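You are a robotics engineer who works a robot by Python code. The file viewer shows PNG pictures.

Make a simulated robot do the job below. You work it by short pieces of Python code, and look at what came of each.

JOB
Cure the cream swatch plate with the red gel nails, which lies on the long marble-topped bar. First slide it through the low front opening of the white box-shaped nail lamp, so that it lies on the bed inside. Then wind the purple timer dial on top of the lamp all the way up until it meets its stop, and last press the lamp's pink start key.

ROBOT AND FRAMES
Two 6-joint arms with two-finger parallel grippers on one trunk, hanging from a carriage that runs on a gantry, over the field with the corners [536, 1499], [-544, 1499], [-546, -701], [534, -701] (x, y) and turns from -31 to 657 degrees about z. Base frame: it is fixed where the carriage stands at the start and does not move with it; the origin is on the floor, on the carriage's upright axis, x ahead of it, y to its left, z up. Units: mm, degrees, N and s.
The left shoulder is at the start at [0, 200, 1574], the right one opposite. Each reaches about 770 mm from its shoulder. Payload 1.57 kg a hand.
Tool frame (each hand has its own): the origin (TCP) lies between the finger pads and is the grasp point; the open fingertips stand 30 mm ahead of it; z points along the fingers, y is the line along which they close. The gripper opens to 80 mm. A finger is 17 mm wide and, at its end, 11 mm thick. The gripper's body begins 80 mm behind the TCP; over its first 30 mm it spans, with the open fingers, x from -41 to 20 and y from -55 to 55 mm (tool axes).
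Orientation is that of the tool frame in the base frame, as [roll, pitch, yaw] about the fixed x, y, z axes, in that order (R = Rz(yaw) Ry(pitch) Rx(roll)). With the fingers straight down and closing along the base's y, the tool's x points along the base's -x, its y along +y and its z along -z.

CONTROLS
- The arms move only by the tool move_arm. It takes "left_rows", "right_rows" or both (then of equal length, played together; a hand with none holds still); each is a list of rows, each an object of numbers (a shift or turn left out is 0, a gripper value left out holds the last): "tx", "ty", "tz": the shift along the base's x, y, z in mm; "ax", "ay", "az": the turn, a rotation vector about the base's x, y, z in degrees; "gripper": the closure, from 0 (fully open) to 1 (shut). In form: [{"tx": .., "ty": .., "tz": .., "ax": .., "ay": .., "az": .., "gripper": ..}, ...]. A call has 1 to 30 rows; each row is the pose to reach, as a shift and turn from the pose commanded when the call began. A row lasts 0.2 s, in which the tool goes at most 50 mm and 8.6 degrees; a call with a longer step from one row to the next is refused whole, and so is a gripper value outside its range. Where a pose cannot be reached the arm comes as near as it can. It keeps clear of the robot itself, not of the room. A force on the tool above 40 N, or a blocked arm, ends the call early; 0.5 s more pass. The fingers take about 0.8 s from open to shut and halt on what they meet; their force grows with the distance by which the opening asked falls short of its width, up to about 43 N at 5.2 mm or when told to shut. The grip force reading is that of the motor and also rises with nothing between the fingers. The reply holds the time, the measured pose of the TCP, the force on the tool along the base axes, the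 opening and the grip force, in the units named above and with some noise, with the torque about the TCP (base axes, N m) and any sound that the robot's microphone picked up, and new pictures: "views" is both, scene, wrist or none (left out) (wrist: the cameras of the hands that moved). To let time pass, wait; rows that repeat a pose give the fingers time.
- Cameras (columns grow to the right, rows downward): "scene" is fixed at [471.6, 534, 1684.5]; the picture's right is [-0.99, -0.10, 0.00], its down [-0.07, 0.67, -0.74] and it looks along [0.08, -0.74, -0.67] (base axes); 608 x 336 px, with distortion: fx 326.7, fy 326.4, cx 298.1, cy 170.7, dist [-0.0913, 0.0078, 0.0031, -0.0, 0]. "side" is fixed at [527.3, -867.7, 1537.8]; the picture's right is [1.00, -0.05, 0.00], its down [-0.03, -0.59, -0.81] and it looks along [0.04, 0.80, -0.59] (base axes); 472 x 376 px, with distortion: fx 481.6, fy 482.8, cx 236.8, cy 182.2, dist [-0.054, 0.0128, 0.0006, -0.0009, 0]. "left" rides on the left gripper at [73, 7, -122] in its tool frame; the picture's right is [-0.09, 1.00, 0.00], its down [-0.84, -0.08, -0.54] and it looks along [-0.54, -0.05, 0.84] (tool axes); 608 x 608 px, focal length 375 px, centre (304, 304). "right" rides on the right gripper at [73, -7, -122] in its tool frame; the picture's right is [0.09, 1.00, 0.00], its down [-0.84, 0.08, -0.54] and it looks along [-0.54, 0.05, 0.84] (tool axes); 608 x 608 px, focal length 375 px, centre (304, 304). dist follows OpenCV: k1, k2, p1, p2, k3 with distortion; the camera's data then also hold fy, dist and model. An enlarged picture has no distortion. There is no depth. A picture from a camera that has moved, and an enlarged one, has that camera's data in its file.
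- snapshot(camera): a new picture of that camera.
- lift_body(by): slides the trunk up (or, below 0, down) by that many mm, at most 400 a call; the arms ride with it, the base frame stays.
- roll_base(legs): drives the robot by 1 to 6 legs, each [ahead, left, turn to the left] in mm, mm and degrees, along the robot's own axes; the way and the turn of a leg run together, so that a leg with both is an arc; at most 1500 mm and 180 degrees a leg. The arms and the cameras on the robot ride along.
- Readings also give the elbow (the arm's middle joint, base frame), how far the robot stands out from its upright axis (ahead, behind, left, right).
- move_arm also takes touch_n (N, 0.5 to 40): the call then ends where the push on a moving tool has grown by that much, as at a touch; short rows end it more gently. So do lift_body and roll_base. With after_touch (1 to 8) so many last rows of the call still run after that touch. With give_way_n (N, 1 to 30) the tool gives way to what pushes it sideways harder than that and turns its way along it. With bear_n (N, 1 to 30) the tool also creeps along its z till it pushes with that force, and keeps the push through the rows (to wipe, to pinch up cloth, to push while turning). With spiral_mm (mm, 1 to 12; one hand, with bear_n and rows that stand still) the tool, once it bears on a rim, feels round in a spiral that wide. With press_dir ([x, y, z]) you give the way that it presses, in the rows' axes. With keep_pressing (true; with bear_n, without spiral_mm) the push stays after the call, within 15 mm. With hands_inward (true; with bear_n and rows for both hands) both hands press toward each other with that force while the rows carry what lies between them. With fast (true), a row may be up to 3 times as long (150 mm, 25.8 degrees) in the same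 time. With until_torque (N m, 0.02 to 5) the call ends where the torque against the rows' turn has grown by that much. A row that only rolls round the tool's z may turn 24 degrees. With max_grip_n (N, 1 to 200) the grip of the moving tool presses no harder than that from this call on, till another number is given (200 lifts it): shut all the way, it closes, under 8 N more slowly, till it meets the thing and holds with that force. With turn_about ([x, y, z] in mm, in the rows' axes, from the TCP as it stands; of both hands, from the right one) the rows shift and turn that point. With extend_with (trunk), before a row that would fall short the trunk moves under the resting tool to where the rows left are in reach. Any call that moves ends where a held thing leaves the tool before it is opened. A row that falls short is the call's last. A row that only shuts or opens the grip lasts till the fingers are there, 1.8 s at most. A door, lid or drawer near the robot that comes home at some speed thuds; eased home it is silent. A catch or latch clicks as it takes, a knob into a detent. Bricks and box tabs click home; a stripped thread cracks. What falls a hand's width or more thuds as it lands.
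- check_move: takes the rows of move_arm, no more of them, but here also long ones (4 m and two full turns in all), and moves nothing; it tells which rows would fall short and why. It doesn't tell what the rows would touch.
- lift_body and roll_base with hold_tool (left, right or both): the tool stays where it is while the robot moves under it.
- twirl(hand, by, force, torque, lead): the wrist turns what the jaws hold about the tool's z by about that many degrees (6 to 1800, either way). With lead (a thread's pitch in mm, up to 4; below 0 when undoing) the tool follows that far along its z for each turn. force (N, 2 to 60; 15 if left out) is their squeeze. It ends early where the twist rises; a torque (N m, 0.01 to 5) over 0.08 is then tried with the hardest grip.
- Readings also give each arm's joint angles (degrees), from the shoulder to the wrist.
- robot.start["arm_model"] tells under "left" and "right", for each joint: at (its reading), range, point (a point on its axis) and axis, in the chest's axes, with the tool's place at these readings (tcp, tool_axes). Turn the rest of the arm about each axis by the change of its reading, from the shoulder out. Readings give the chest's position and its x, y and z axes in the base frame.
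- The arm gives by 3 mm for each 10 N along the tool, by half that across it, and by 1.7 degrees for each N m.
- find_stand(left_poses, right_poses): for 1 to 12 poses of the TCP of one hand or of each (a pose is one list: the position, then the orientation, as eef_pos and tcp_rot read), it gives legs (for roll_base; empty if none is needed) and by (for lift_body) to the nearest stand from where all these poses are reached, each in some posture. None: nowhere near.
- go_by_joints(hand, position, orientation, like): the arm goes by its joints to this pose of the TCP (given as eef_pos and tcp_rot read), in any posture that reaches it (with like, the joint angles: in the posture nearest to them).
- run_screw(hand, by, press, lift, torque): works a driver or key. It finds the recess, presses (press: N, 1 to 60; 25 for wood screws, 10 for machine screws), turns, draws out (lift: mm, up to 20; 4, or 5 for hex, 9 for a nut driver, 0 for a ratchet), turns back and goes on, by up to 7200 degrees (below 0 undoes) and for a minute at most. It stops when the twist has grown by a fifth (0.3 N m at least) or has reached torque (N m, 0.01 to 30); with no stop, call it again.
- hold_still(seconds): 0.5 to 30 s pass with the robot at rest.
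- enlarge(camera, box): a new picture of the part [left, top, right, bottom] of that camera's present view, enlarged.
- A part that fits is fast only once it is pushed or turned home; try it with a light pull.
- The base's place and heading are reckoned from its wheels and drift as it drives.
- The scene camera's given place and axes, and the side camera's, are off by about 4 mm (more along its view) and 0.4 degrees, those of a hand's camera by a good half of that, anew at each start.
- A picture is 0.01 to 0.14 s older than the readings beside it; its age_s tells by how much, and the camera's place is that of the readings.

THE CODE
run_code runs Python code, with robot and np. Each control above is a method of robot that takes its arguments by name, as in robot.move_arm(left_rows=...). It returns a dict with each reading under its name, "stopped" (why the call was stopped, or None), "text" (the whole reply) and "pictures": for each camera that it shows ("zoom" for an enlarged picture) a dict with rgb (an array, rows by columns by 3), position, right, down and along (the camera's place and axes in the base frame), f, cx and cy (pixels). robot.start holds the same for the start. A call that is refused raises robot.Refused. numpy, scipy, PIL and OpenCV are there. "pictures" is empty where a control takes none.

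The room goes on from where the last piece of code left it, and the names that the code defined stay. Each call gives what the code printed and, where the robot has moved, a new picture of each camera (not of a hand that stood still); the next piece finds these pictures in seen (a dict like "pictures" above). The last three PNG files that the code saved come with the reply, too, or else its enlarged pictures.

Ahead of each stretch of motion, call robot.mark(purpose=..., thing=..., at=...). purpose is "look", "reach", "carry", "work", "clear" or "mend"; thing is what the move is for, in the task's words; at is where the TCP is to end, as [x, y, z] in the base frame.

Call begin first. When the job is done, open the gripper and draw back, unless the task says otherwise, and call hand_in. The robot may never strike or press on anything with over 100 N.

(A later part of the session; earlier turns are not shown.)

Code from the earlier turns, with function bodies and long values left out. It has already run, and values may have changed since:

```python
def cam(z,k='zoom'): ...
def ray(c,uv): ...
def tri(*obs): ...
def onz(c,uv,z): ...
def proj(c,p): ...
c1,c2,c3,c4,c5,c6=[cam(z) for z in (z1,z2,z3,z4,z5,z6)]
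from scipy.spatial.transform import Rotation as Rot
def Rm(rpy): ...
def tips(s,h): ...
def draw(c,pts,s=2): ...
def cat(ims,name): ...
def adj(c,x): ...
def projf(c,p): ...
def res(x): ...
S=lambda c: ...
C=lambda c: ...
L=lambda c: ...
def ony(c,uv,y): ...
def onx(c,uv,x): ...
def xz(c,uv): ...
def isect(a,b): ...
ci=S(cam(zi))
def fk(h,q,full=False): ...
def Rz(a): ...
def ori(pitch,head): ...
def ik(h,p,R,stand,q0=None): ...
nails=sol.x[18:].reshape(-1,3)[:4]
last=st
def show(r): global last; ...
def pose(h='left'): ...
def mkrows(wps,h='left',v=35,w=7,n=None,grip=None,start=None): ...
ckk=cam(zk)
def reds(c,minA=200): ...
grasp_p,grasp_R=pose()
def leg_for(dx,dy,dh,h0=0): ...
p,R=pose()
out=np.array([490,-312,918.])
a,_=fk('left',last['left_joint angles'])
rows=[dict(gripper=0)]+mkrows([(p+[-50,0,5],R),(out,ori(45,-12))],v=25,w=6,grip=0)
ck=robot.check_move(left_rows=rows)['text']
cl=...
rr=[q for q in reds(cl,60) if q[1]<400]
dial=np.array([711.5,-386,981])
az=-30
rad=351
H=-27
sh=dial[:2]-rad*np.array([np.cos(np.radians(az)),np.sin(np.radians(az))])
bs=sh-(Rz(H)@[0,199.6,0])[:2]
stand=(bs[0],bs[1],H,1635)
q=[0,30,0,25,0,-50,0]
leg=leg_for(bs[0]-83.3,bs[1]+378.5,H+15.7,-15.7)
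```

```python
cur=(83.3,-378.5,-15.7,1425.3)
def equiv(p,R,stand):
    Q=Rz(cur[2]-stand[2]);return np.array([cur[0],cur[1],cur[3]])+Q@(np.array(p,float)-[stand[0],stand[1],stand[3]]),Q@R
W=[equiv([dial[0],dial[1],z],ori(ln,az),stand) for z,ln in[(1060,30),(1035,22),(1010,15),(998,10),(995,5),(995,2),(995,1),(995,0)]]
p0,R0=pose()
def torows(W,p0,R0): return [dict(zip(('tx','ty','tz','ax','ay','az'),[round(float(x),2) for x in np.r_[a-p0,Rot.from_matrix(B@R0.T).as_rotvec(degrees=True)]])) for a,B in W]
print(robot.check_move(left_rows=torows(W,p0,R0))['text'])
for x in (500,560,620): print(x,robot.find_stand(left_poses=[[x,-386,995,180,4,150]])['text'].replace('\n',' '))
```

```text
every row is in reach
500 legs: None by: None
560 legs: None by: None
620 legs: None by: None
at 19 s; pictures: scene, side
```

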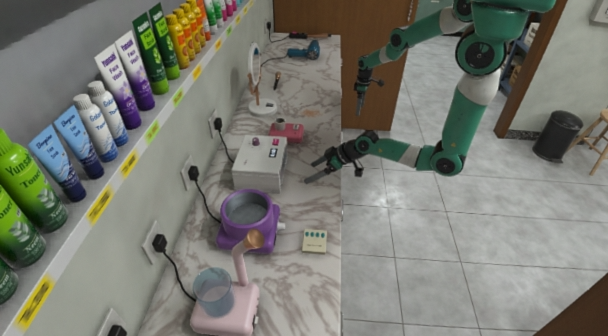

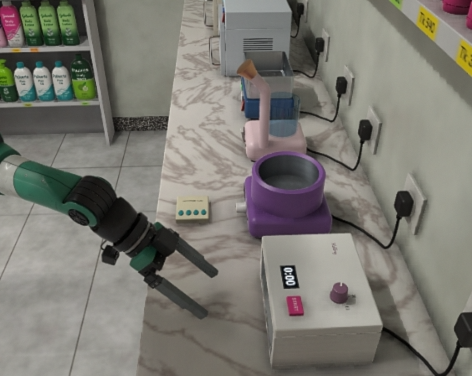

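```python
robot.mark(purpose='reach',thing='purple timer dial',at=[711,-386,995])
r=robot.lift_body(by=210);show(r)
if r['stopped'] is None and r['left_eef_pos'][2]>1100 and r['right_eef_pos'][2]>1030:
    r=robot.roll_base(legs=[leg]);show(r)
```

```text
stopped: None
time: 21.7
left_eef_pos: [489.5, -311.5, 1127.5]
left_tcp_rot: [-179.8, 45.2, 168.2]
left_wrist_force: [0.3, 0.0, -0.7]
left_wrist_torque: [0.01, -0.01, 0.03]
left_gripper_width: 80.1
left_gripper_force: 0.0
left_joint angles: [-9.4, -9.1, 0.0, 96.4, -13.5, -43.7, 19.3]
left_elbow: [123.6, -181.4, 1329.8]
right_eef_pos: [297.5, -883.6, 1060.7]
right_tcp_rot: [179.9, 0.0, 164.4]
right_wrist_force: [-0.2, 0.3, -0.8]
right_wrist_torque: [-0.08, 0.0, 0.01]
right_gripper_width: 80.2
right_gripper_force: 0.0
right_joint angles: [33.5, 46.3, 0.0, 8.1, 0.0, -54.4, -33.5]
right_elbow: [185.1, -754.9, 1451.0]
trunk travel left (down, up): [-634.0, 2.0]
robot x, y, heading: [81.2, -383.8, -15.7]
stands out: [405.0, 94.0, 272.0, 483.0]
chest position: [82.2, -378.5, 1634.6]
chest axes: [[0.9625, -0.2713, 0.0], [0.2713, 0.9625, 0.0], [0.0, 0.0, 1.0]]
stopped: None
time: 23.6
left_eef_pos: [726.2, -405.5, 1127.7]
left_tcp_rot: [-179.8, 45.1, 156.7]
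left_wrist_force: [-0.3, -0.1, 0.5]
left_wrist_torque: [0.04, -0.02, 0.04]
left_gripper_width: 80.1
left_gripper_force: 0.1
left_joint angles: [-9.4, -9.1, 0.0, 96.5, -13.4, -43.8, 19.3]
left_elbow: [393.6, -201.0, 1329.8]
right_eef_pos: [424.7, -925.9, 1059.9]
right_tcp_rot: [179.9, -0.1, 152.8]
right_wrist_force: [0.8, 0.9, 0.0]
right_wrist_torque: [0.03, -0.02, 0.05]
right_gripper_width: 80.2
right_gripper_force: 0.1
right_joint angles: [33.5, 46.4, 0.0, 7.9, 0.0, -54.3, -33.5]
right_elbow: [342.0, -778.9, 1451.0]
trunk travel left (down, up): [-634.0, 2.0]
robot x, y, heading: [313.3, -389.0, -27.4]
stands out: [405.0, 94.0, 272.0, 483.0]
chest position: [313.8, -388.3, 1633.5]
chest axes: [[0.8894, -0.4571, 0.0], [0.4571, 0.8894, 0.0], [0.0, 0.0, 1.0]]
at 24 s; pictures: scene, right, left, side
```

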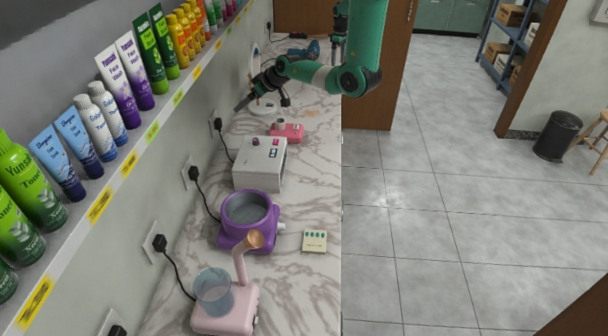

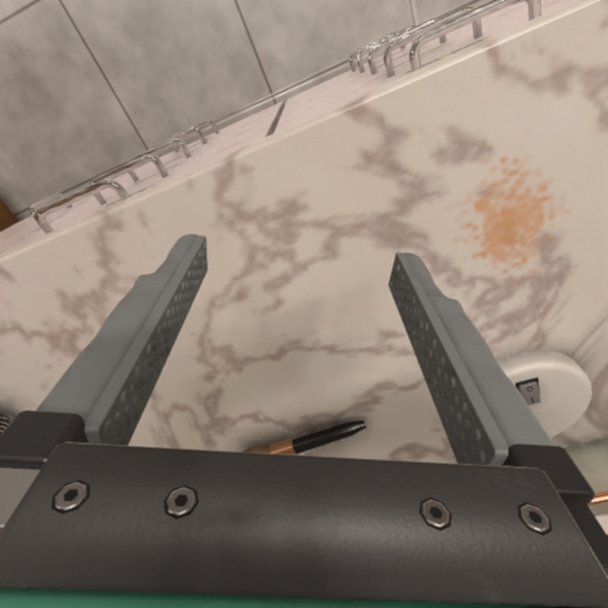

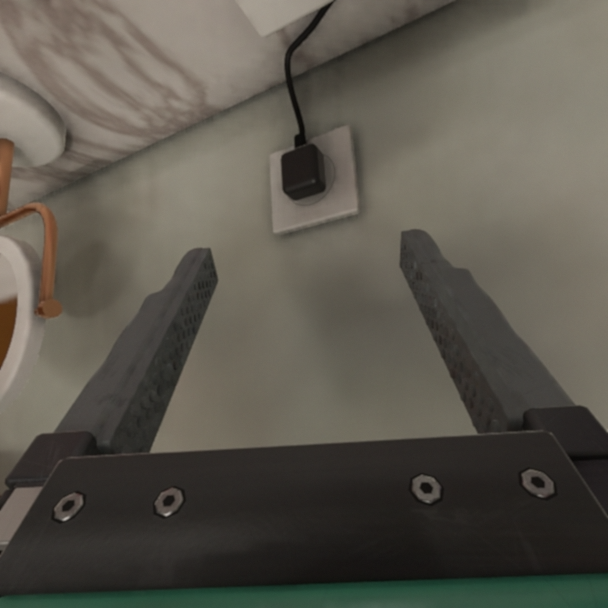

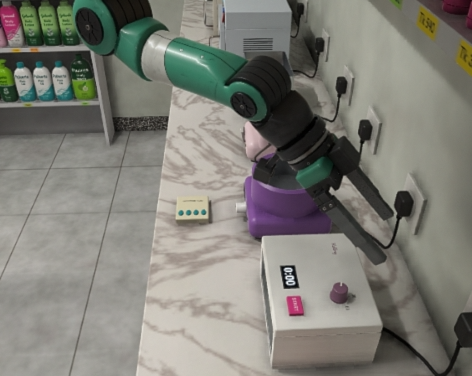

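```python
def get_stand():
    p,R=pose();a,_=fk('left',last['left_joint angles']);ax=last['chest axes'][0];h=np.degrees(np.arctan2(ax[1],ax[0]));o=p-Rz(h)@a
    return (o[0],o[1],h,o[2])
stand=get_stand();print(stand)
dial=np.array([711,-386.5,981.4])
sh=np.array(stand[:2])+(Rz(stand[2])@[0,199.6,0])[:2];dv=dial[:2]-sh;az=np.degrees(np.arctan2(dv[1],dv[0]));print('radial',np.linalg.norm(dv),az)
def lean(ln,roll,a=None): return ori(ln,az if a is None else a)@Rz(-roll)
def at_tip(tip,R): return np.array(tip,float)-30*R[:,2]
R1=lean(19,55);P1=at_tip([dial[0]+5,dial[1]-3,991],R1)
print(P1,ik('left',P1,R1,stand,last['left_joint angles']))
rows=mkrows([(P1,R1)],v=25,w=7,grip=0.35)
ck=robot.check_move(left_rows=rows)['text'];print(len(rows),ck)
if 'every row is in reach' in ck:
    r=robot.move_arm(left_rows=rows);show(r)
    zl=robot.enlarge(camera='left',box=[200,110,420,330]);cl=cam(zl)
    zm=robot.enlarge(camera='side',box=[295,250,385,322]);cm=S(cam(zm))
    zn=robot.enlarge(camera='scene',box=[220,115,300,160]);cn=C(cam(zn))
    draw(cl,[dial]+tips(last,'left'),1).save('a.png');cat([draw(cm,[dial]+tips(last,'left'),1),draw(cn,[dial]+tips(last,'left'),1)],'b.png')
```

```text
(np.float64(313.3417889034308), np.float64(-389.0300439704447), np.float64(-27.200534456890644), np.float64(1634.8576443566278))
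radial 352.86954226577507 -29.730724255014128
[ 707.5186334  -384.65628433 1019.36555727] (array([ -3.,   6.,   0.,  66.,  -0., -53.,  55.]), 0.0)
10 every row is in reach
stopped: None
time: 26.2
left_eef_pos: [708.8, -384.1, 1019.3]
left_tcp_rot: [-164.4, 10.8, -153.3]
left_wrist_force: [-0.1, 0.4, -0.3]
left_wrist_torque: [0.0, 0.0, 0.02]
left_gripper_width: 51.6
left_gripper_force: 0.1
left_joint angles: [-2.6, 5.9, 0.0, 65.8, 0.0, -52.7, 54.9]
left_elbow: [462.4, -244.2, 1336.0]
right_eef_pos: [425.2, -926.0, 1060.0]
right_tcp_rot: [179.9, -0.1, 152.8]
right_wrist_force: [0.4, -0.3, -0.5]
right_wrist_torque: [-0.01, -0.02, 0.01]
right_gripper_width: 80.2
right_gripper_force: 0.1
right_joint angles: [33.5, 46.5, 0.0, 7.6, 0.0, -54.2, -33.5]
right_elbow: [341.7, -777.8, 1450.0]
left joints allow a turn about the tool's z of: [220.0, -110.0]
trunk travel left (down, up): [-634.0, 2.0]
robot x, y, heading: [313.8, -389.0, -27.4]
stands out: [396.0, 94.0, 265.0, 483.0]
chest position: [314.3, -388.4, 1633.5]
chest axes: [[0.8894, -0.4572, 0.0], [0.4572, 0.8894, 0.0], [0.0, 0.0, 1.0]]
at 26 s; pictures: scene, left, side, a.png, b.png
```

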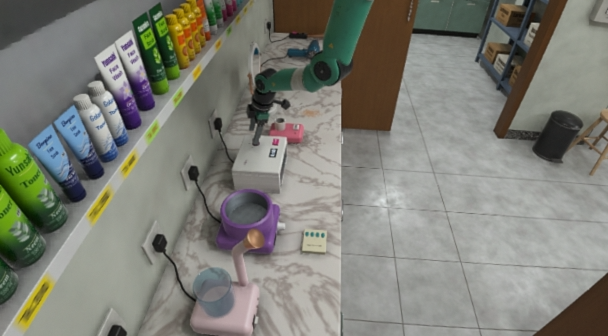

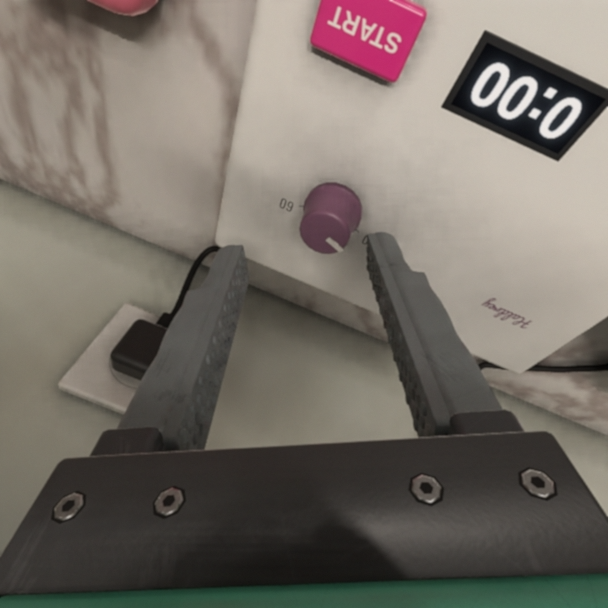

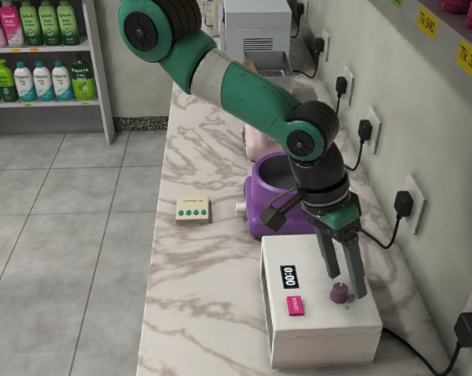

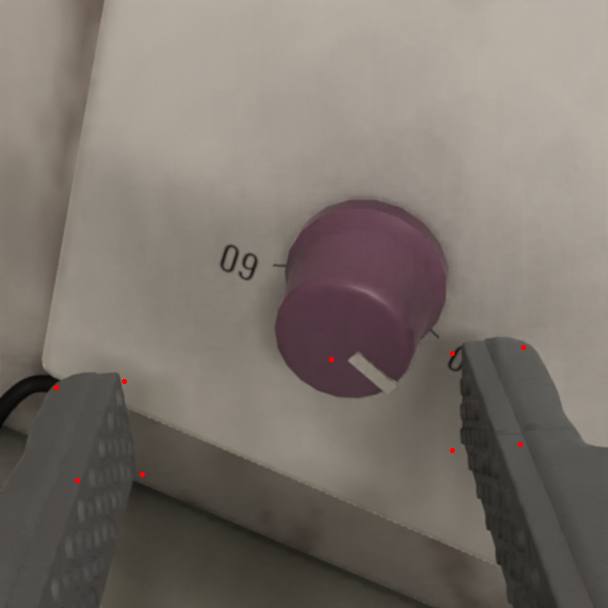

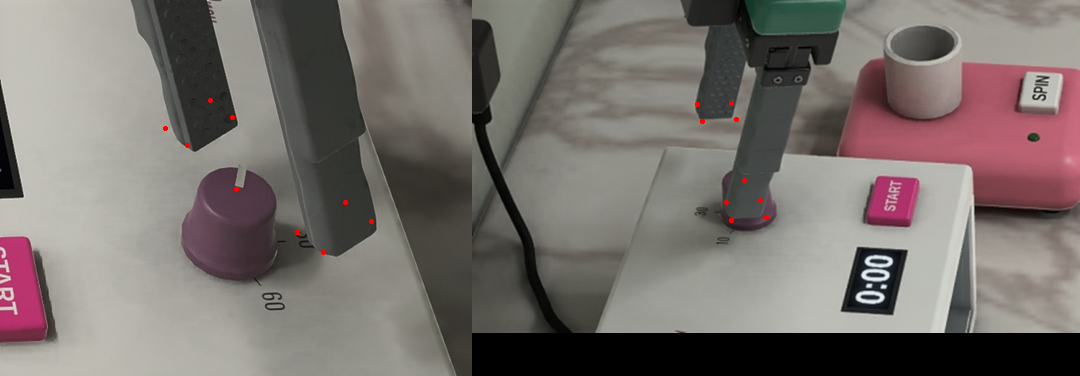

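```python
lv=seen['left']
for z in (979.5,981.4): print(z,onz(cl,(345,339),z),np.linalg.norm(onz(cl,(275,332),z)-onz(cl,(415,345),z)))
print('skirt',onz(cl,(366,275),961),np.linalg.norm(onz(cl,(286,268),961)-onz(cl,(447,282),961)))
for z in (964,966): print('key',onz(lv,(368,30),z))
dial=np.array([709,-384,981.])
stand=get_stand();sh=np.array(stand[:2])+(Rz(stand[2])@[0,199.6,0])[:2];dv=dial[:2]-sh;az=np.degrees(np.arctan2(dv[1],dv[0]));print('radial',np.linalg.norm(dv),az,stand)
q=last['left_joint angles']
for ln,tz,off in[(13,974,2),(8,968,0.5),(4,966,0),(2,966,0),(1.5,966,0),(1,966,0),(0.5,966,0),(0,966,0)]:
    R_=lean(ln,55);P_=at_tip([dial[0]+off*.87,dial[1]-off*.5,tz],R_);q,e=ik('left',P_,R_,stand,q);print(ln,P_.round(1),q,e)
```

```text
979.5 [ 707.5 -385.8  979.5] 23.249086003539997
981.4 [ 706.1 -385.9  981.4] 22.877936969928033
skirt [ 706.8 -386.4  961. ] 28.560812313377937
key [ 636.2 -400.4  964. ]
key [ 635.8 -400.3  966. ]
radial 350.53582809944754 -29.793590361317655 (np.float64(313.543440888197), np.float64(-387.345392589331), np.float64(-27.205630249336856), np.float64(1635.4574372263187))
13 [ 704.9 -381.6 1003.2] [ -3.  11.   0.  56.   0. -54.  55.] 0.0
8 [ 705.8 -382.2  997.7] [ -3.  17.   0.  46.  -0. -55.  55.] 1.0
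4 [ 707.2 -383.   995.9] [ -3.  23.   0.  36.  -0. -55.  55.] 0.7
2 [ 708.1 -383.5  996. ] [ -3.  26.   0.  30.  -0. -54.  55.] 0.0
1.5 [ 708.3 -383.6  996. ] [ -3.  28.   0.  28.  -0. -54.  55.] 0.0
1 [ 708.5 -383.7  996. ] [ -3.  29.   0.  25.  -0. -53.  55.] 0.0
0.5 [ 708.8 -383.9  996. ] [ -3.  31.   0.  21.  -0. -51.  55.] 0.0
0 [ 709. -384.  996.] [ -3.  34.   0.  14.  -0. -48.  55.] 0.5
at 26 s; pictures: none, as the robot has not moved
```

```python
dial=np.array([708.4,-385,981.])
W=[]
for ln,tz,off in[(13,974,2),(8,967.5,0.5),(4,965.5,0),(0.7,965.5,0)]:
    R_=lean(ln,55);W.append((at_tip([dial[0]+off*.87,dial[1]-off*.5,tz],R_),R_))
rows=mkrows(W,v=10,w=3,grip=0.45)
ck=robot.check_move(left_rows=rows)['text'];print(len(rows),ck)
if 'every row is in reach' in ck:
    r=robot.move_arm(left_rows=rows);show(r)
    zl=robot.enlarge(camera='left',box=[200,140,420,360]);cl=cam(zl)
    zm=robot.enlarge(camera='side',box=[295,250,385,322]);cm=S(cam(zm))
    zn=robot.enlarge(camera='scene',box=[220,115,300,160]);cn=C(cam(zn))
    draw(cl,[dial]+tips(last,'left'),1).save('a.png');cat([draw(cm,[],1),draw(cn,[],1)],'b.png')
```

```text
8 every row is in reach
stopped: None
time: 28.2
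left_eef_pos: [708.5, -384.6, 994.9]
left_tcp_rot: [-179.1, 0.5, -154.7]
left_wrist_force: [-0.1, 0.0, 0.0]
left_wrist_torque: [-0.02, -0.02, -0.01]
left_gripper_width: 43.4
left_gripper_force: 0.0
left_joint angles: [-2.5, 28.2, 0.0, 26.5, 0.1, -53.7, 54.9]
left_elbow: [554.6, -295.9, 1381.4]
right_eef_pos: [425.1, -926.0, 1059.9]
right_tcp_rot: [179.9, -0.1, 152.8]
right_wrist_force: [-0.6, 0.4, 0.5]
right_wrist_torque: [0.01, 0.01, 0.0]
right_gripper_width: 80.2
right_gripper_force: 0.0
right_joint angles: [33.5, 46.5, 0.0, 7.6, 0.0, -54.2, -33.5]
right_elbow: [341.7, -777.8, 1450.0]
left joints allow a turn about the tool's z of: [220.0, -110.0]
trunk travel left (down, up): [-634.0, 2.0]
robot x, y, heading: [313.7, -389.0, -27.4]
stands out: [396.0, 94.0, 265.0, 483.0]
chest position: [314.2, -388.3, 1633.5]
chest axes: [[0.8894, -0.4572, -0.0001], [0.4572, 0.8894, 0.0], [0.0001, 0.0, 1.0]]
at 28 s; pictures: scene, left, side, a.png, b.png
```

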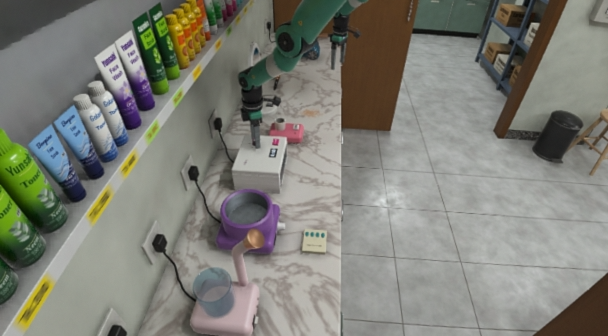

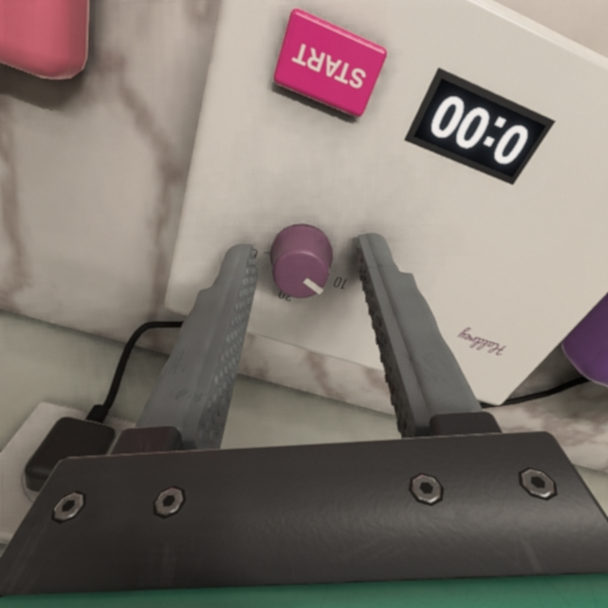

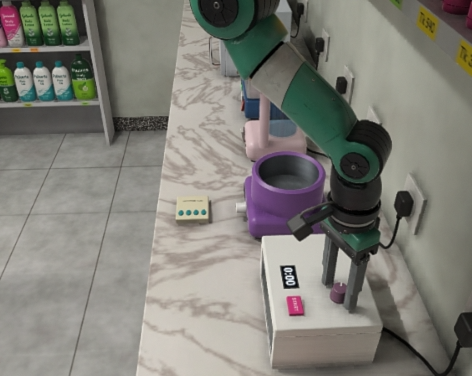

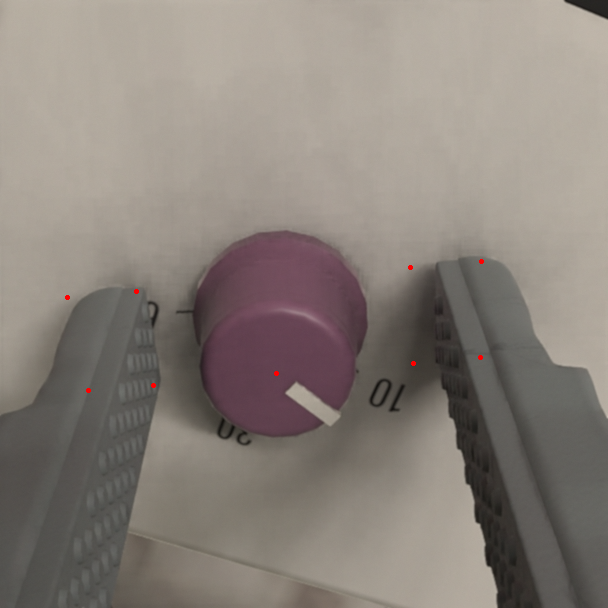

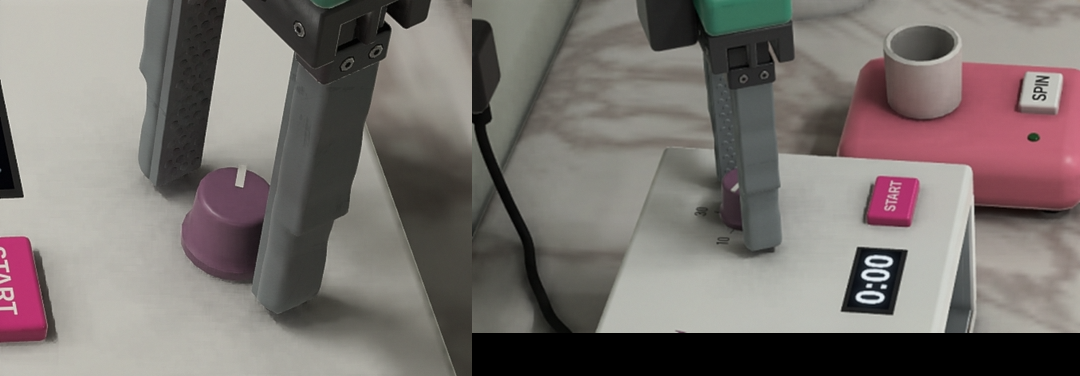

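```python
p,R=pose();d=-2.0*R[:,1]
r=robot.move_arm(left_rows=[dict(tx=float(d[0]),ty=float(d[1]),tz=0.5,gripper=1)],max_grip_n=18);show(r)
zl=robot.enlarge(camera='left',box=[200,140,420,360])
```

```text
stopped: None
time: 29.7
left_eef_pos: [708.8, -385.6, 995.4]
left_tcp_rot: [-179.1, 0.5, -154.7]
left_wrist_force: [-0.5, 1.2, 1.1]
left_wrist_torque: [0.01, -0.03, 0.0]
left_gripper_width: 26.0
left_gripper_force: 16.4
left_joint angles: [-2.9, 28.6, 0.0, 26.0, 0.1, -53.7, 55.2]
left_elbow: [555.8, -301.5, 1383.9]
right_eef_pos: [425.1, -925.8, 1059.9]
right_tcp_rot: [179.9, -0.1, 152.8]
right_wrist_force: [0.1, 0.7, 0.5]
right_wrist_torque: [-0.03, -0.01, 0.0]
right_gripper_width: 80.2
right_gripper_force: 0.1
right_joint angles: [33.5, 46.5, 0.0, 7.7, 0.0, -54.2, -33.5]
right_elbow: [340.4, -774.9, 1449.4]
left joints allow a turn about the tool's z of: [220.0, -110.0]
trunk travel left (down, up): [-634.0, 2.0]
robot x, y, heading: [313.8, -389.0, -27.4]
stands out: [396.0, 94.0, 266.0, 483.0]
chest position: [314.2, -388.2, 1633.5]
chest axes: [[0.8894, -0.4572, -0.0001], [0.4572, 0.8894, 0.0001], [0.0001, -0.0001, 1.0]]
at 30 s; pictures: scene, left, side, 082_zoom.png
```

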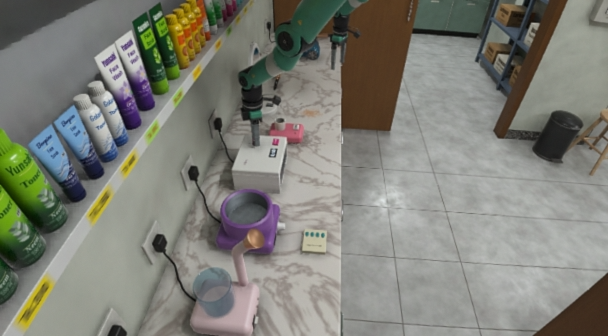

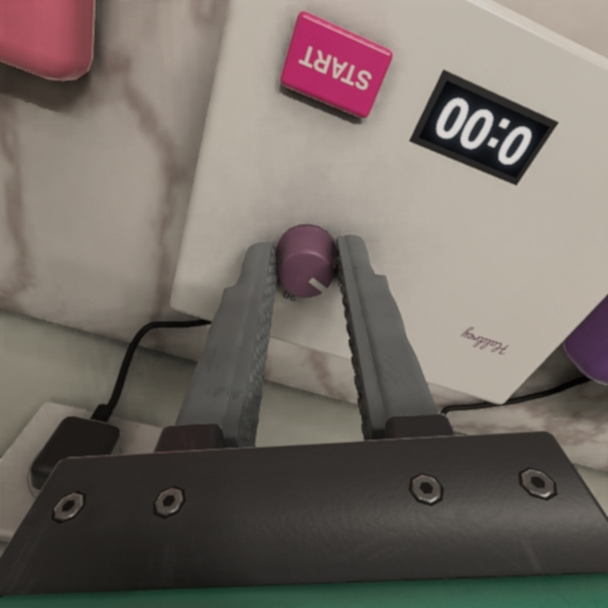

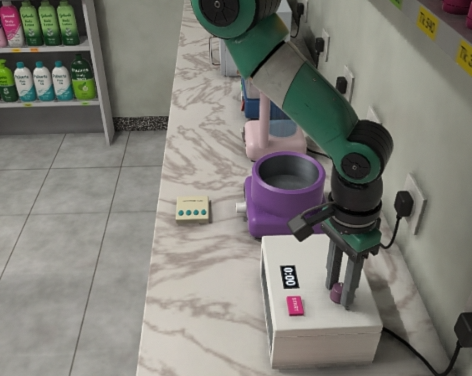

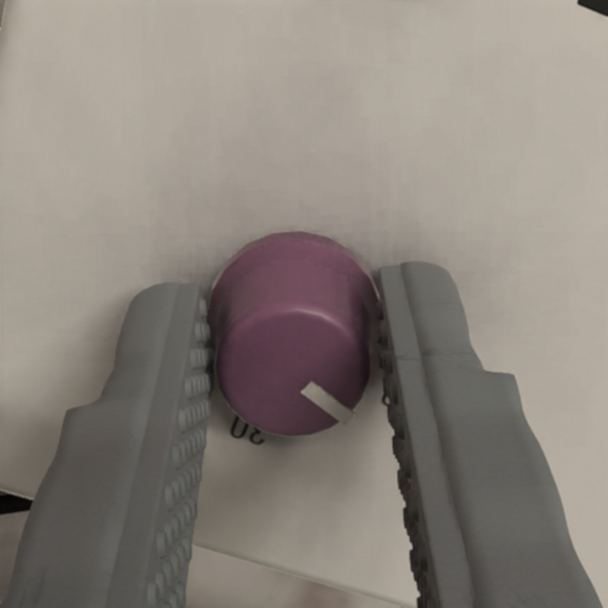

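```python
p,R=pose();Rturn0=R;axz=R[:,2]
angs=[6,16,28,40,52,64,76,88,100,110,118,124,128]+list(np.arange(131,162,3))
rows=[dict(zip(('ax','ay','az'),[float(x) for x in axz*a])) for a in angs]
ck=robot.check_move(left_rows=rows)['text'];print(len(rows),ck)
if 'every row is in reach' in ck:
    robot.mark(purpose='work',thing='purple timer dial',at=[float(x) for x in p])
    r=robot.move_arm(left_rows=rows,until_torque=0.15);show(r)
    print('turned',Rot.from_matrix(pose()[1]@Rturn0.T).as_rotvec(degrees=True))
    zl=robot.enlarge(camera='left',box=[200,140,420,360]);zm=robot.enlarge(camera='side',box=[265,240,385,336])
```

```text
24 every row is in reach
stopped: stopped in row 20 (left hand): the torque grew by the amount asked; the commanded pose is now the measured one
time: 33.9
left_eef_pos: [709.2, -385.4, 995.6]
left_tcp_rot: [178.7, 0.0, 63.8]
left_wrist_force: [0.5, -0.7, -0.3]
left_wrist_torque: [0.01, 0.02, -0.01]
left_gripper_width: 26.1
left_gripper_force: 18.0
left_joint angles: [-2.9, 28.1, 0.0, 27.2, -0.1, -54.1, -86.0]
left_elbow: [553.3, -295.6, 1383.1]
right_eef_pos: [425.1, -926.1, 1060.0]
right_tcp_rot: [179.9, -0.1, 152.8]
right_wrist_force: [-0.2, -0.3, -0.5]
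right_wrist_torque: [0.02, -0.01, 0.03]
right_gripper_width: 80.2
right_gripper_force: 0.0
right_joint angles: [33.5, 46.5, 0.0, 7.6, 0.0, -54.2, -33.5]
right_elbow: [337.4, -779.2, 1450.9]
left joints allow a turn about the tool's z of: [80.0, -250.0]
trunk travel left (down, up): [-634.0, 2.0]
robot x, y, heading: [313.7, -389.1, -27.4]
stands out: [396.0, 94.0, 279.0, 483.0]
chest position: [314.3, -388.4, 1633.5]
chest axes: [[0.8893, -0.4573, 0.0], [0.4573, 0.8893, 0.0], [0.0, 0.0001, 1.0]]
heard: click, click
stopped in row 20 (left hand): the torque grew by the amount asked; the commanded pose is now the measured one
turned [   2.48444686   -1.5917539  -141.4673893 ]
at 34 s; pictures: scene, left, side, 086_zoom.png, 087_zoom.png
```

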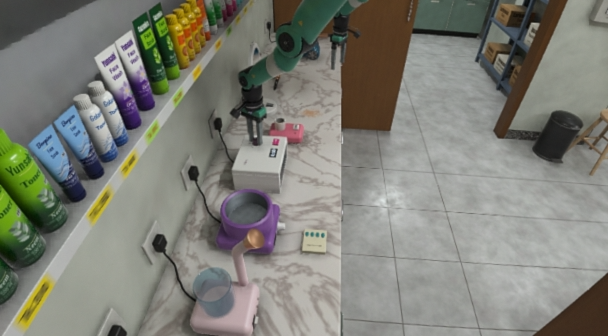

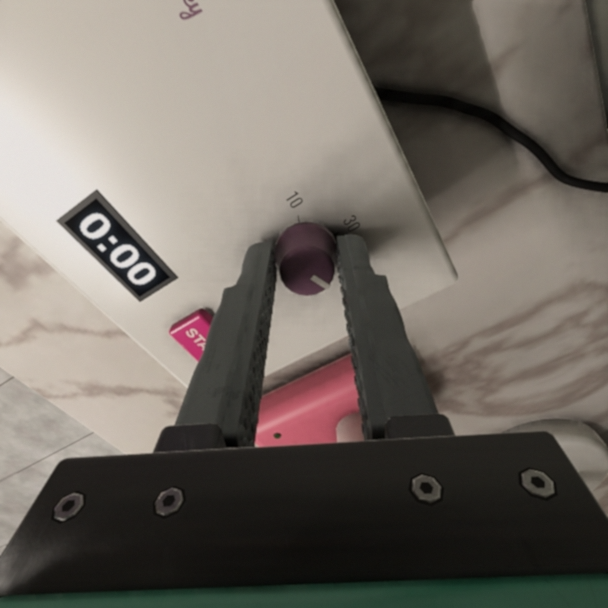

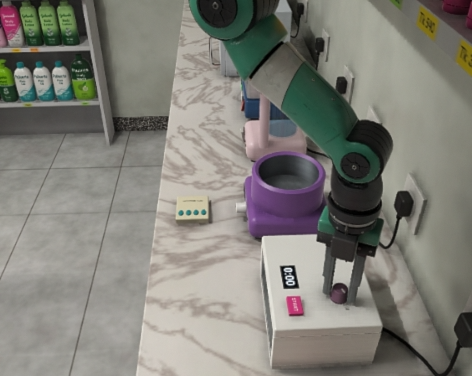

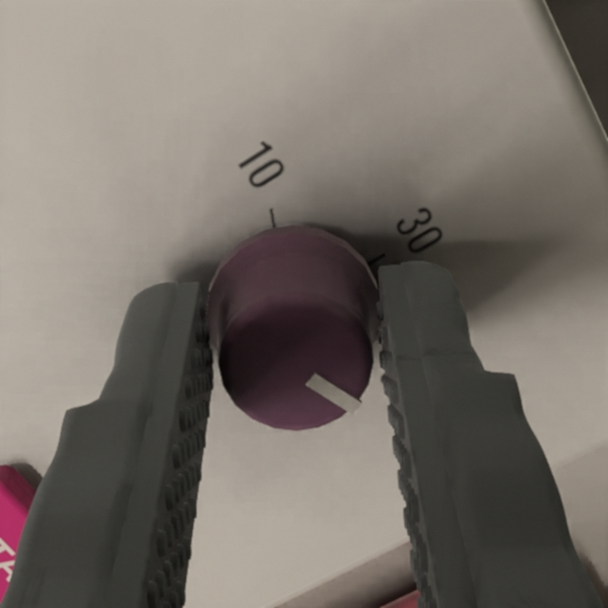

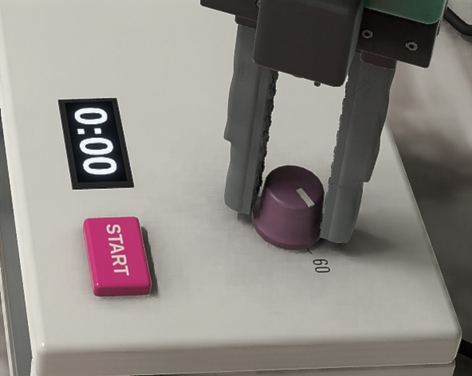

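```python
p,R=pose();stand=get_stand();key=np.array([638,-401,965.]);dl=np.array([np.cos(np.radians(az)),np.sin(np.radians(az)),0])
tip0=p+30*R[:,2]
W=[]
for ln,tz,off in[(4.5,965.7,0),(8.5,968,0.5),(13.5,975,2),(20,993,2)]:
    R_=lean(ln,-86);t=tip0+off*dl;t[2]=tz;W.append((at_tip(t,R_),R_))
r1_=mkrows(W,v=12,w=4,grip=0.4)
kaz=-39;kd=np.array([np.cos(np.radians(kaz)),np.sin(np.radians(kaz)),0])
Rk=lean(19,-80,kaz);hover=key+7*kd+[0,0,15]
mid=(tip0+hover)/2;mid[2]=995
W2=[(at_tip(mid,lean(22,-83,-34)),lean(22,-83,-34)),(at_tip(hover,Rk),Rk)]
q=last['left_joint angles']
for a,B in W+W2+[(at_tip(hover-[0,0,20],Rk),Rk)]:
    q,e=ik('left',a,B,stand,q);print(a.round(1),q,e)
rows=mkrows(W+W2,v=16,w=4.5)
up=False
for row in rows:
    up=up or row['tz']>23
    row['gripper']=1.0 if up and row['tx']<-14 else 0.4
rows=[dict(gripper=0.4)]+rows
for row in rows:print(row)
ck=robot.check_move(left_rows=rows)['text'];print(len(rows),ck)
if 'every row is in reach' in ck:
    robot.mark(purpose='reach',thing='pink start key',at=[float(x) for x in W2[-1][0]])
    r=robot.move_arm(left_rows=rows);show(r)
    zl=robot.enlarge(camera='left',box=[200,140,420,360]);cl=cam(zl)
    zm=robot.enlarge(camera='side',box=[265,255,365,335]);zn=robot.enlarge(camera='scene',box=[230,115,310,160])
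```

```text
[ 707.8 -384.5  995.6] [ -3.  23.   0.  37.  -0. -55. -86.] 1.8
[ 706.4 -383.7  997.7] [ -3.  17.   0.  47.  -0. -55. -86.] 1.9
[ 705.5 -383.2 1004.2] [ -3.  11.   0.  57.  -0. -55. -86.] 0.0
[ 702.6 -381.6 1021.2] [ -3.   3.   0.  70.  -0. -53. -86.] 0.0
[ 667.3 -389.3 1022.8] [ -7.  -3.   0.  77.  -0. -52. -82.] 0.0
[ 635.8 -399.3 1008.4] [-12.  -4.   0.  75.  -0. -52. -79.] 0.0
[ 635.8 -399.3  988.4] [-12.  -1.   0.  67.  -0. -46. -79.] 0.0
{'gripper': 0.4}
{'tx': -1.11, 'ty': 0.67, 'tz': 0.01, 'ax': -1.3, 'ay': -2.11, 'az': 0.31, 'gripper': 0.4}
{'tx': -2.25, 'ty': 1.34, 'tz': 1.24, 'ax': -2.88, 'ay': -4.8, 'az': 0.4, 'gripper': 0.4}
{'tx': -3.18, 'ty': 1.87, 'tz': 4.68, 'ax': -4.68, 'ay': -7.93, 'az': 0.4, 'gripper': 0.4}
{'tx': -4.16, 'ty': 2.43, 'tz': 11.14, 'ax': -6.67, 'ay': -11.37, 'az': 0.39, 'gripper': 0.4}
{'tx': -5.98, 'ty': 3.47, 'tz': 22.1, 'ax': -8.76, 'ay': -15.0, 'az': 0.39, 'gripper': 0.4}
{'tx': -16.69, 'ty': 1.6, 'tz': 26.06, 'ax': -10.05, 'ay': -16.44, 'az': 0.04, 'gripper': 1.0}
{'tx': -31.21, 'ty': -1.55, 'tz': 26.72, 'ax': -10.94, 'ay': -16.86, 'az': -0.46, 'gripper': 1.0}
{'tx': -44.67, 'ty': -4.75, 'tz': 25.94, 'ax': -11.54, 'ay': -16.88, 'az': -1.0, 'gripper': 1.0}
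{'tx': -55.9, 'ty': -8.32, 'tz': 20.78, 'ax': -11.32, 'ay': -15.71, 'az': -1.71, 'gripper': 1.0}
{'tx': -65.61, 'ty': -11.4, 'tz': 16.32, 'ax': -11.14, 'ay': -14.71, 'az': -2.33, 'gripper': 1.0}
{'tx': -73.35, 'ty': -13.86, 'tz': 12.77, 'ax': -10.99, 'ay': -13.9, 'az': -2.82, 'gripper': 1.0}
12 every row is in reach
stopped: None
time: 37.5
left_eef_pos: [635.3, -400.1, 1010.4]
left_tcp_rot: [161.3, 3.3, 60.5]
left_wrist_force: [0.5, -0.3, -0.7]
left_wrist_torque: [0.01, 0.03, -0.01]
left_gripper_width: 12.1
left_gripper_force: 0.1
left_joint angles: [-12.5, -3.7, 0.0, 74.8, -0.3, -52.1, -79.1]
left_elbow: [415.4, -217.3, 1330.0]
right_eef_pos: [425.1, -926.0, 1060.0]
right_tcp_rot: [179.9, -0.1, 152.8]
right_wrist_force: [-1.1, -0.1, -0.3]
right_wrist_torque: [0.0, -0.02, -0.02]
right_gripper_width: 80.2
right_gripper_force: 0.0
right_joint angles: [33.5, 46.5, 0.0, 7.6, 0.0, -54.2, -33.5]
right_elbow: [337.4, -779.2, 1450.9]
left joints allow a turn about the tool's z of: [90.0, -250.0]
trunk travel left (down, up): [-634.0, 2.0]
robot x, y, heading: [313.8, -389.0, -27.4]
stands out: [396.0, 94.0, 275.0, 483.0]
chest position: [314.2, -388.3, 1633.5]
chest axes: [[0.8894, -0.4572, 0.0], [0.4572, 0.8894, 0.0], [0.0, 0.0, 1.0]]
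at 38 s; pictures: scene, left, side, 091_zoom.png, 092_zoom.png, 093_zoom.png
```

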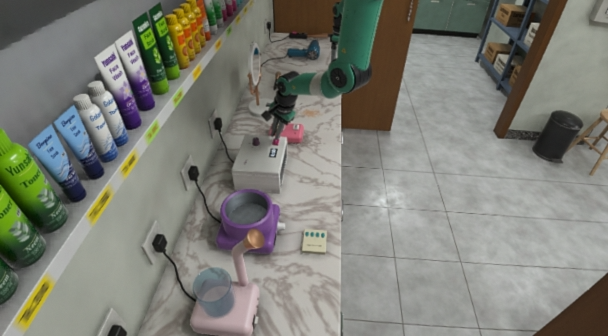

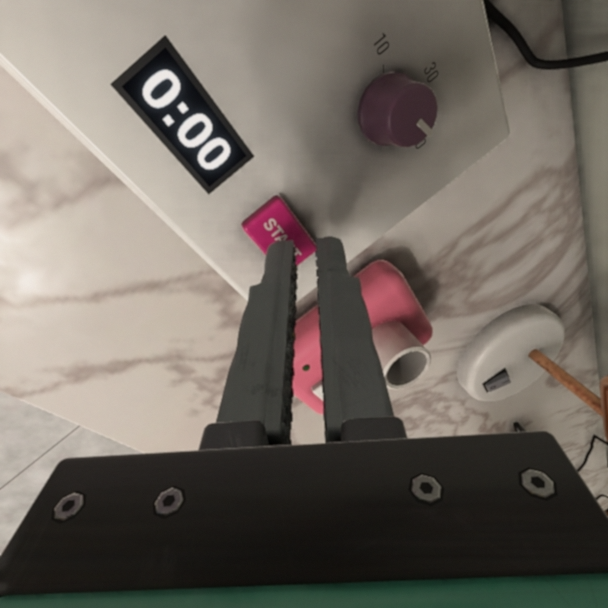

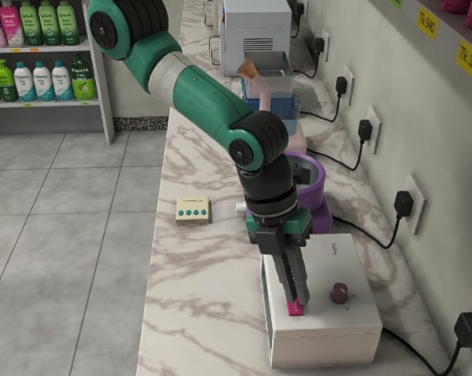

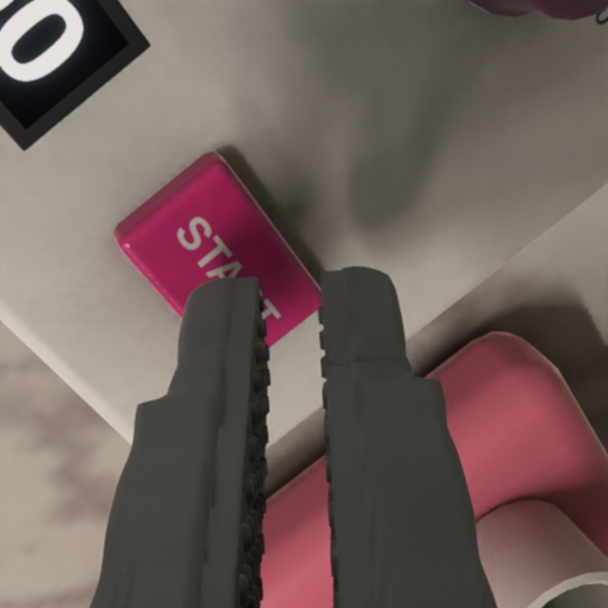

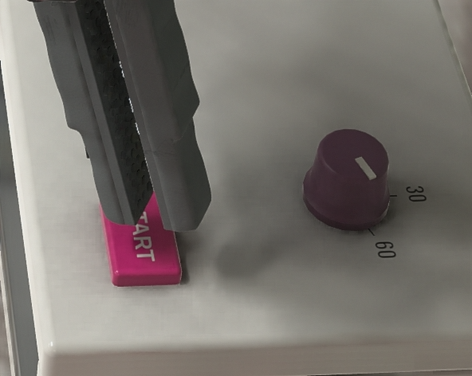

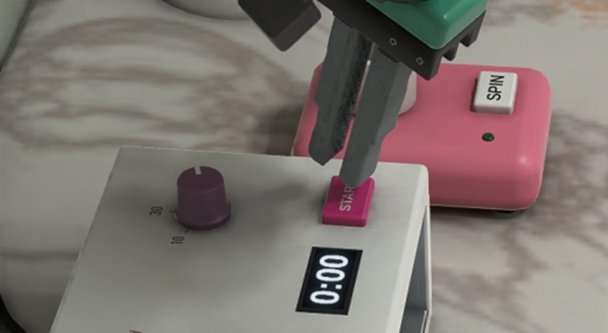

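```python
p,R=pose()
zs=[-4,-8,-11,-13,-15,-16.5,-18,-19.5,-21,-22.5,-24,-25.5]
rows=[dict(tx=-0.5,ty=0.5,tz=z,gripper=1) for z in zs]+[dict(tx=-0.5,ty=0.5,tz=-15.5),dict(tx=-0.5,ty=0.5,tz=-0.5)]
robot.mark(purpose='work',thing='pink start key',at=[635,-400,991])
r=robot.move_arm(left_rows=rows,touch_n=8,after_touch=2);show(r)
zm=robot.enlarge(camera='side',box=[245,230,405,358]);zn=robot.enlarge(camera='scene',box=[215,130,325,195])
```

```text
stopped: None
time: 41.0
left_eef_pos: [634.2, -399.7, 1017.3]
left_tcp_rot: [161.4, 3.3, 60.5]
left_wrist_force: [-0.1, -0.5, -1.0]
left_wrist_torque: [0.03, 0.01, 0.01]
left_gripper_width: 0.5
left_gripper_force: 0.1
left_joint angles: [-12.1, -4.8, 0.0, 78.1, 0.0, -54.4, -79.6]
left_elbow: [412.5, -215.7, 1330.1]
right_eef_pos: [425.2, -926.1, 1060.1]
right_tcp_rot: [179.9, -0.1, 152.8]
right_wrist_force: [0.0, -0.6, 0.1]
right_wrist_torque: [0.01, 0.0, 0.0]
right_gripper_width: 80.2
right_gripper_force: 0.0
right_joint angles: [33.5, 46.5, 0.0, 7.6, 0.0, -54.2, -33.5]
right_elbow: [337.4, -779.2, 1450.9]
left joints allow a turn about the tool's z of: [90.0, -250.0]
a touch in row 10; it went on from row 13
trunk travel left (down, up): [-634.0, 2.0]
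robot x, y, heading: [313.8, -389.0, -27.4]
stands out: [396.0, 94.0, 275.0, 483.0]
chest position: [314.3, -388.4, 1633.5]
chest axes: [[0.8894, -0.4572, 0.0], [0.4572, 0.8894, 0.0], [0.0, 0.0, 1.0]]
heard: click
at 41 s; pictures: scene, left, side, 096_zoom.png, 097_zoom.png
```

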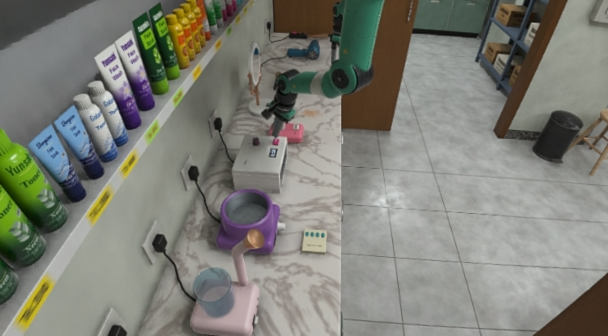

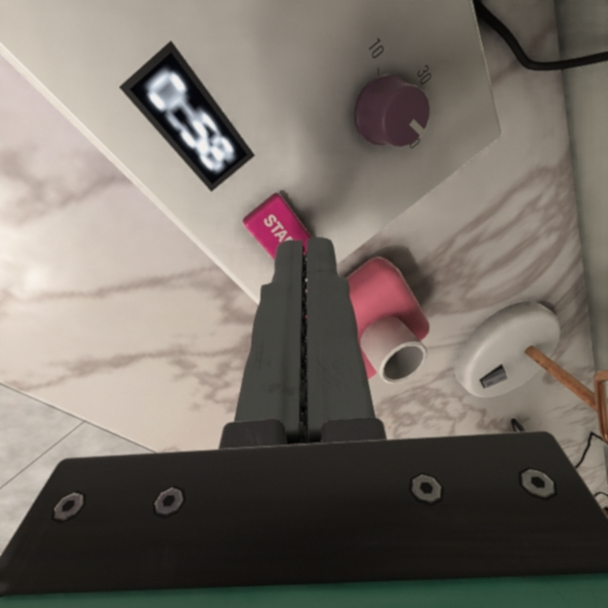

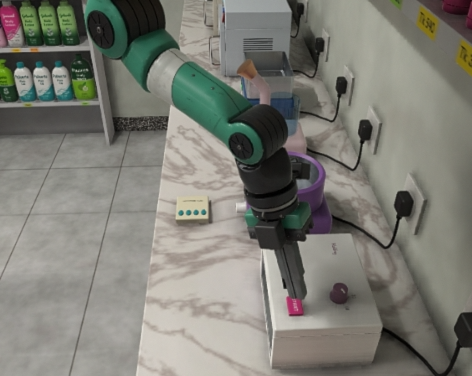

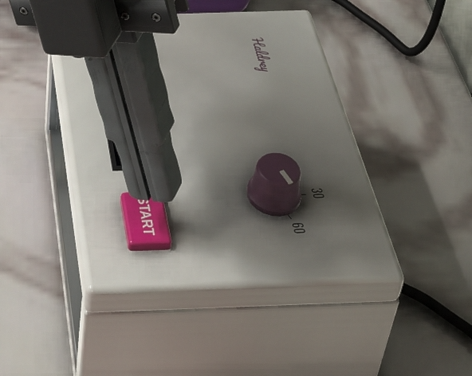

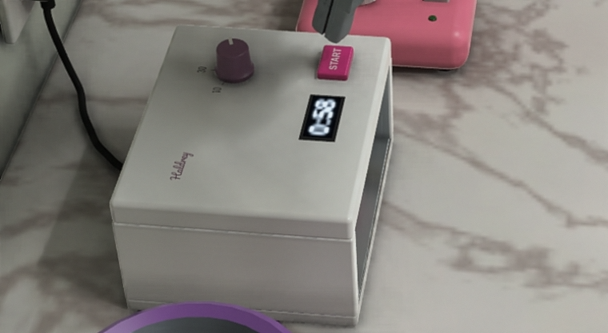

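```python
Pe=np.array([545,-335,1085.]);Re=lean(28,-78,-42)
print(ik('left',Pe,Re,get_stand(),last['left_joint angles']))
p,R=pose()
rows=mkrows([(p+[-22,16,28],lean(25,-80,-40)),(Pe,Re)],v=28,w=6,grip=lambda t:1.0 if t<0.2 else 0.0)
ck=robot.check_move(left_rows=rows)['text'];print(len(rows),ck)
if 'every row is in reach' in ck:
    robot.mark(purpose='clear',thing='nail lamp',at=[float(x) for x in Pe])
    r=robot.move_arm(left_rows=rows);show(r)
    zm=robot.enlarge(camera='side',box=[245,220,401,376]);zn=robot.enlarge(camera='scene',box=[205,130,315,200])
```

```text
(array([-13., -34.,   0., 112.,   1., -50., -80.]), 0.0)
6 every row is in reach
stopped: None
time: 42.7
left_eef_pos: [545.8, -335.9, 1086.7]
left_tcp_rot: [152.4, 5.5, 58.6]
left_wrist_force: [0.7, 0.0, 0.7]
left_wrist_torque: [0.02, -0.02, 0.0]
left_gripper_width: 79.6
left_gripper_force: 0.1
left_joint angles: [-13.8, -34.0, 0.0, 112.5, 0.4, -50.4, -79.3]
left_elbow: [300.7, -118.3, 1362.0]
right_eef_pos: [425.1, -925.9, 1060.0]
right_tcp_rot: [179.9, -0.1, 152.8]
right_wrist_force: [-0.3, 0.3, 0.4]
right_wrist_torque: [0.01, 0.03, 0.02]
right_gripper_width: 80.2
right_gripper_force: 0.1
right_joint angles: [33.5, 46.5, 0.0, 7.7, 0.0, -54.2, -33.5]
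right_elbow: [337.4, -779.2, 1450.9]
left joints allow a turn about the tool's z of: [90.0, -250.0]
trunk travel left (down, up): [-634.0, 2.0]
robot x, y, heading: [313.8, -389.0, -27.4]
stands out: [396.0, 201.0, 287.0, 483.0]
chest position: [314.2, -388.3, 1633.5]
chest axes: [[0.8894, -0.4572, 0.0], [0.4572, 0.8894, 0.0], [0.0, 0.0, 1.0]]
at 43 s; pictures: scene, left, side, 101_zoom.png, 102_zoom.png
```

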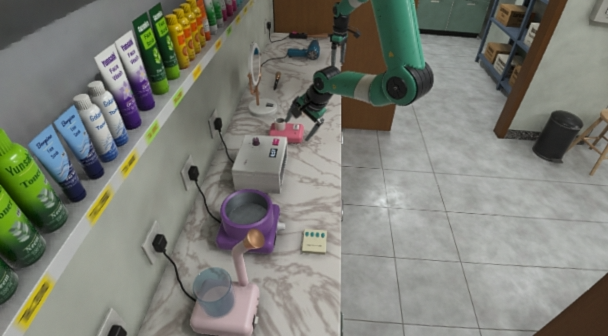

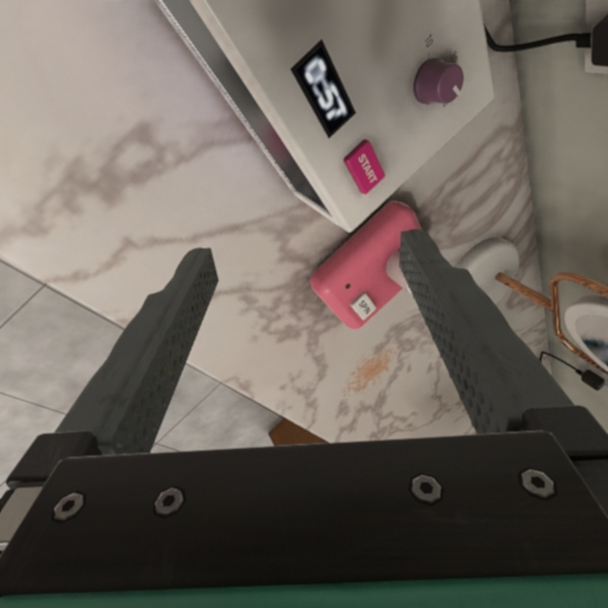

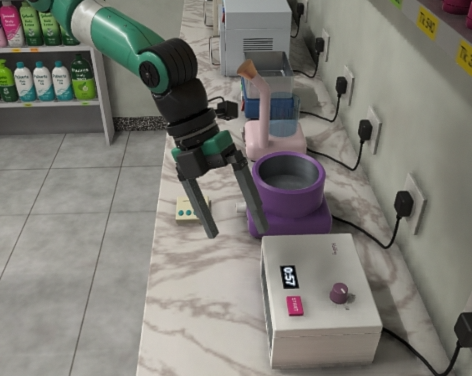

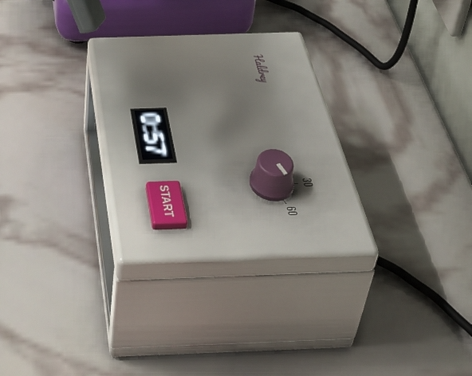

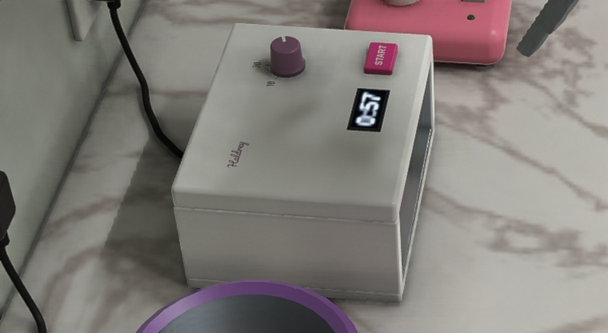

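Request:
hand_in()

```text
Handed in.
```

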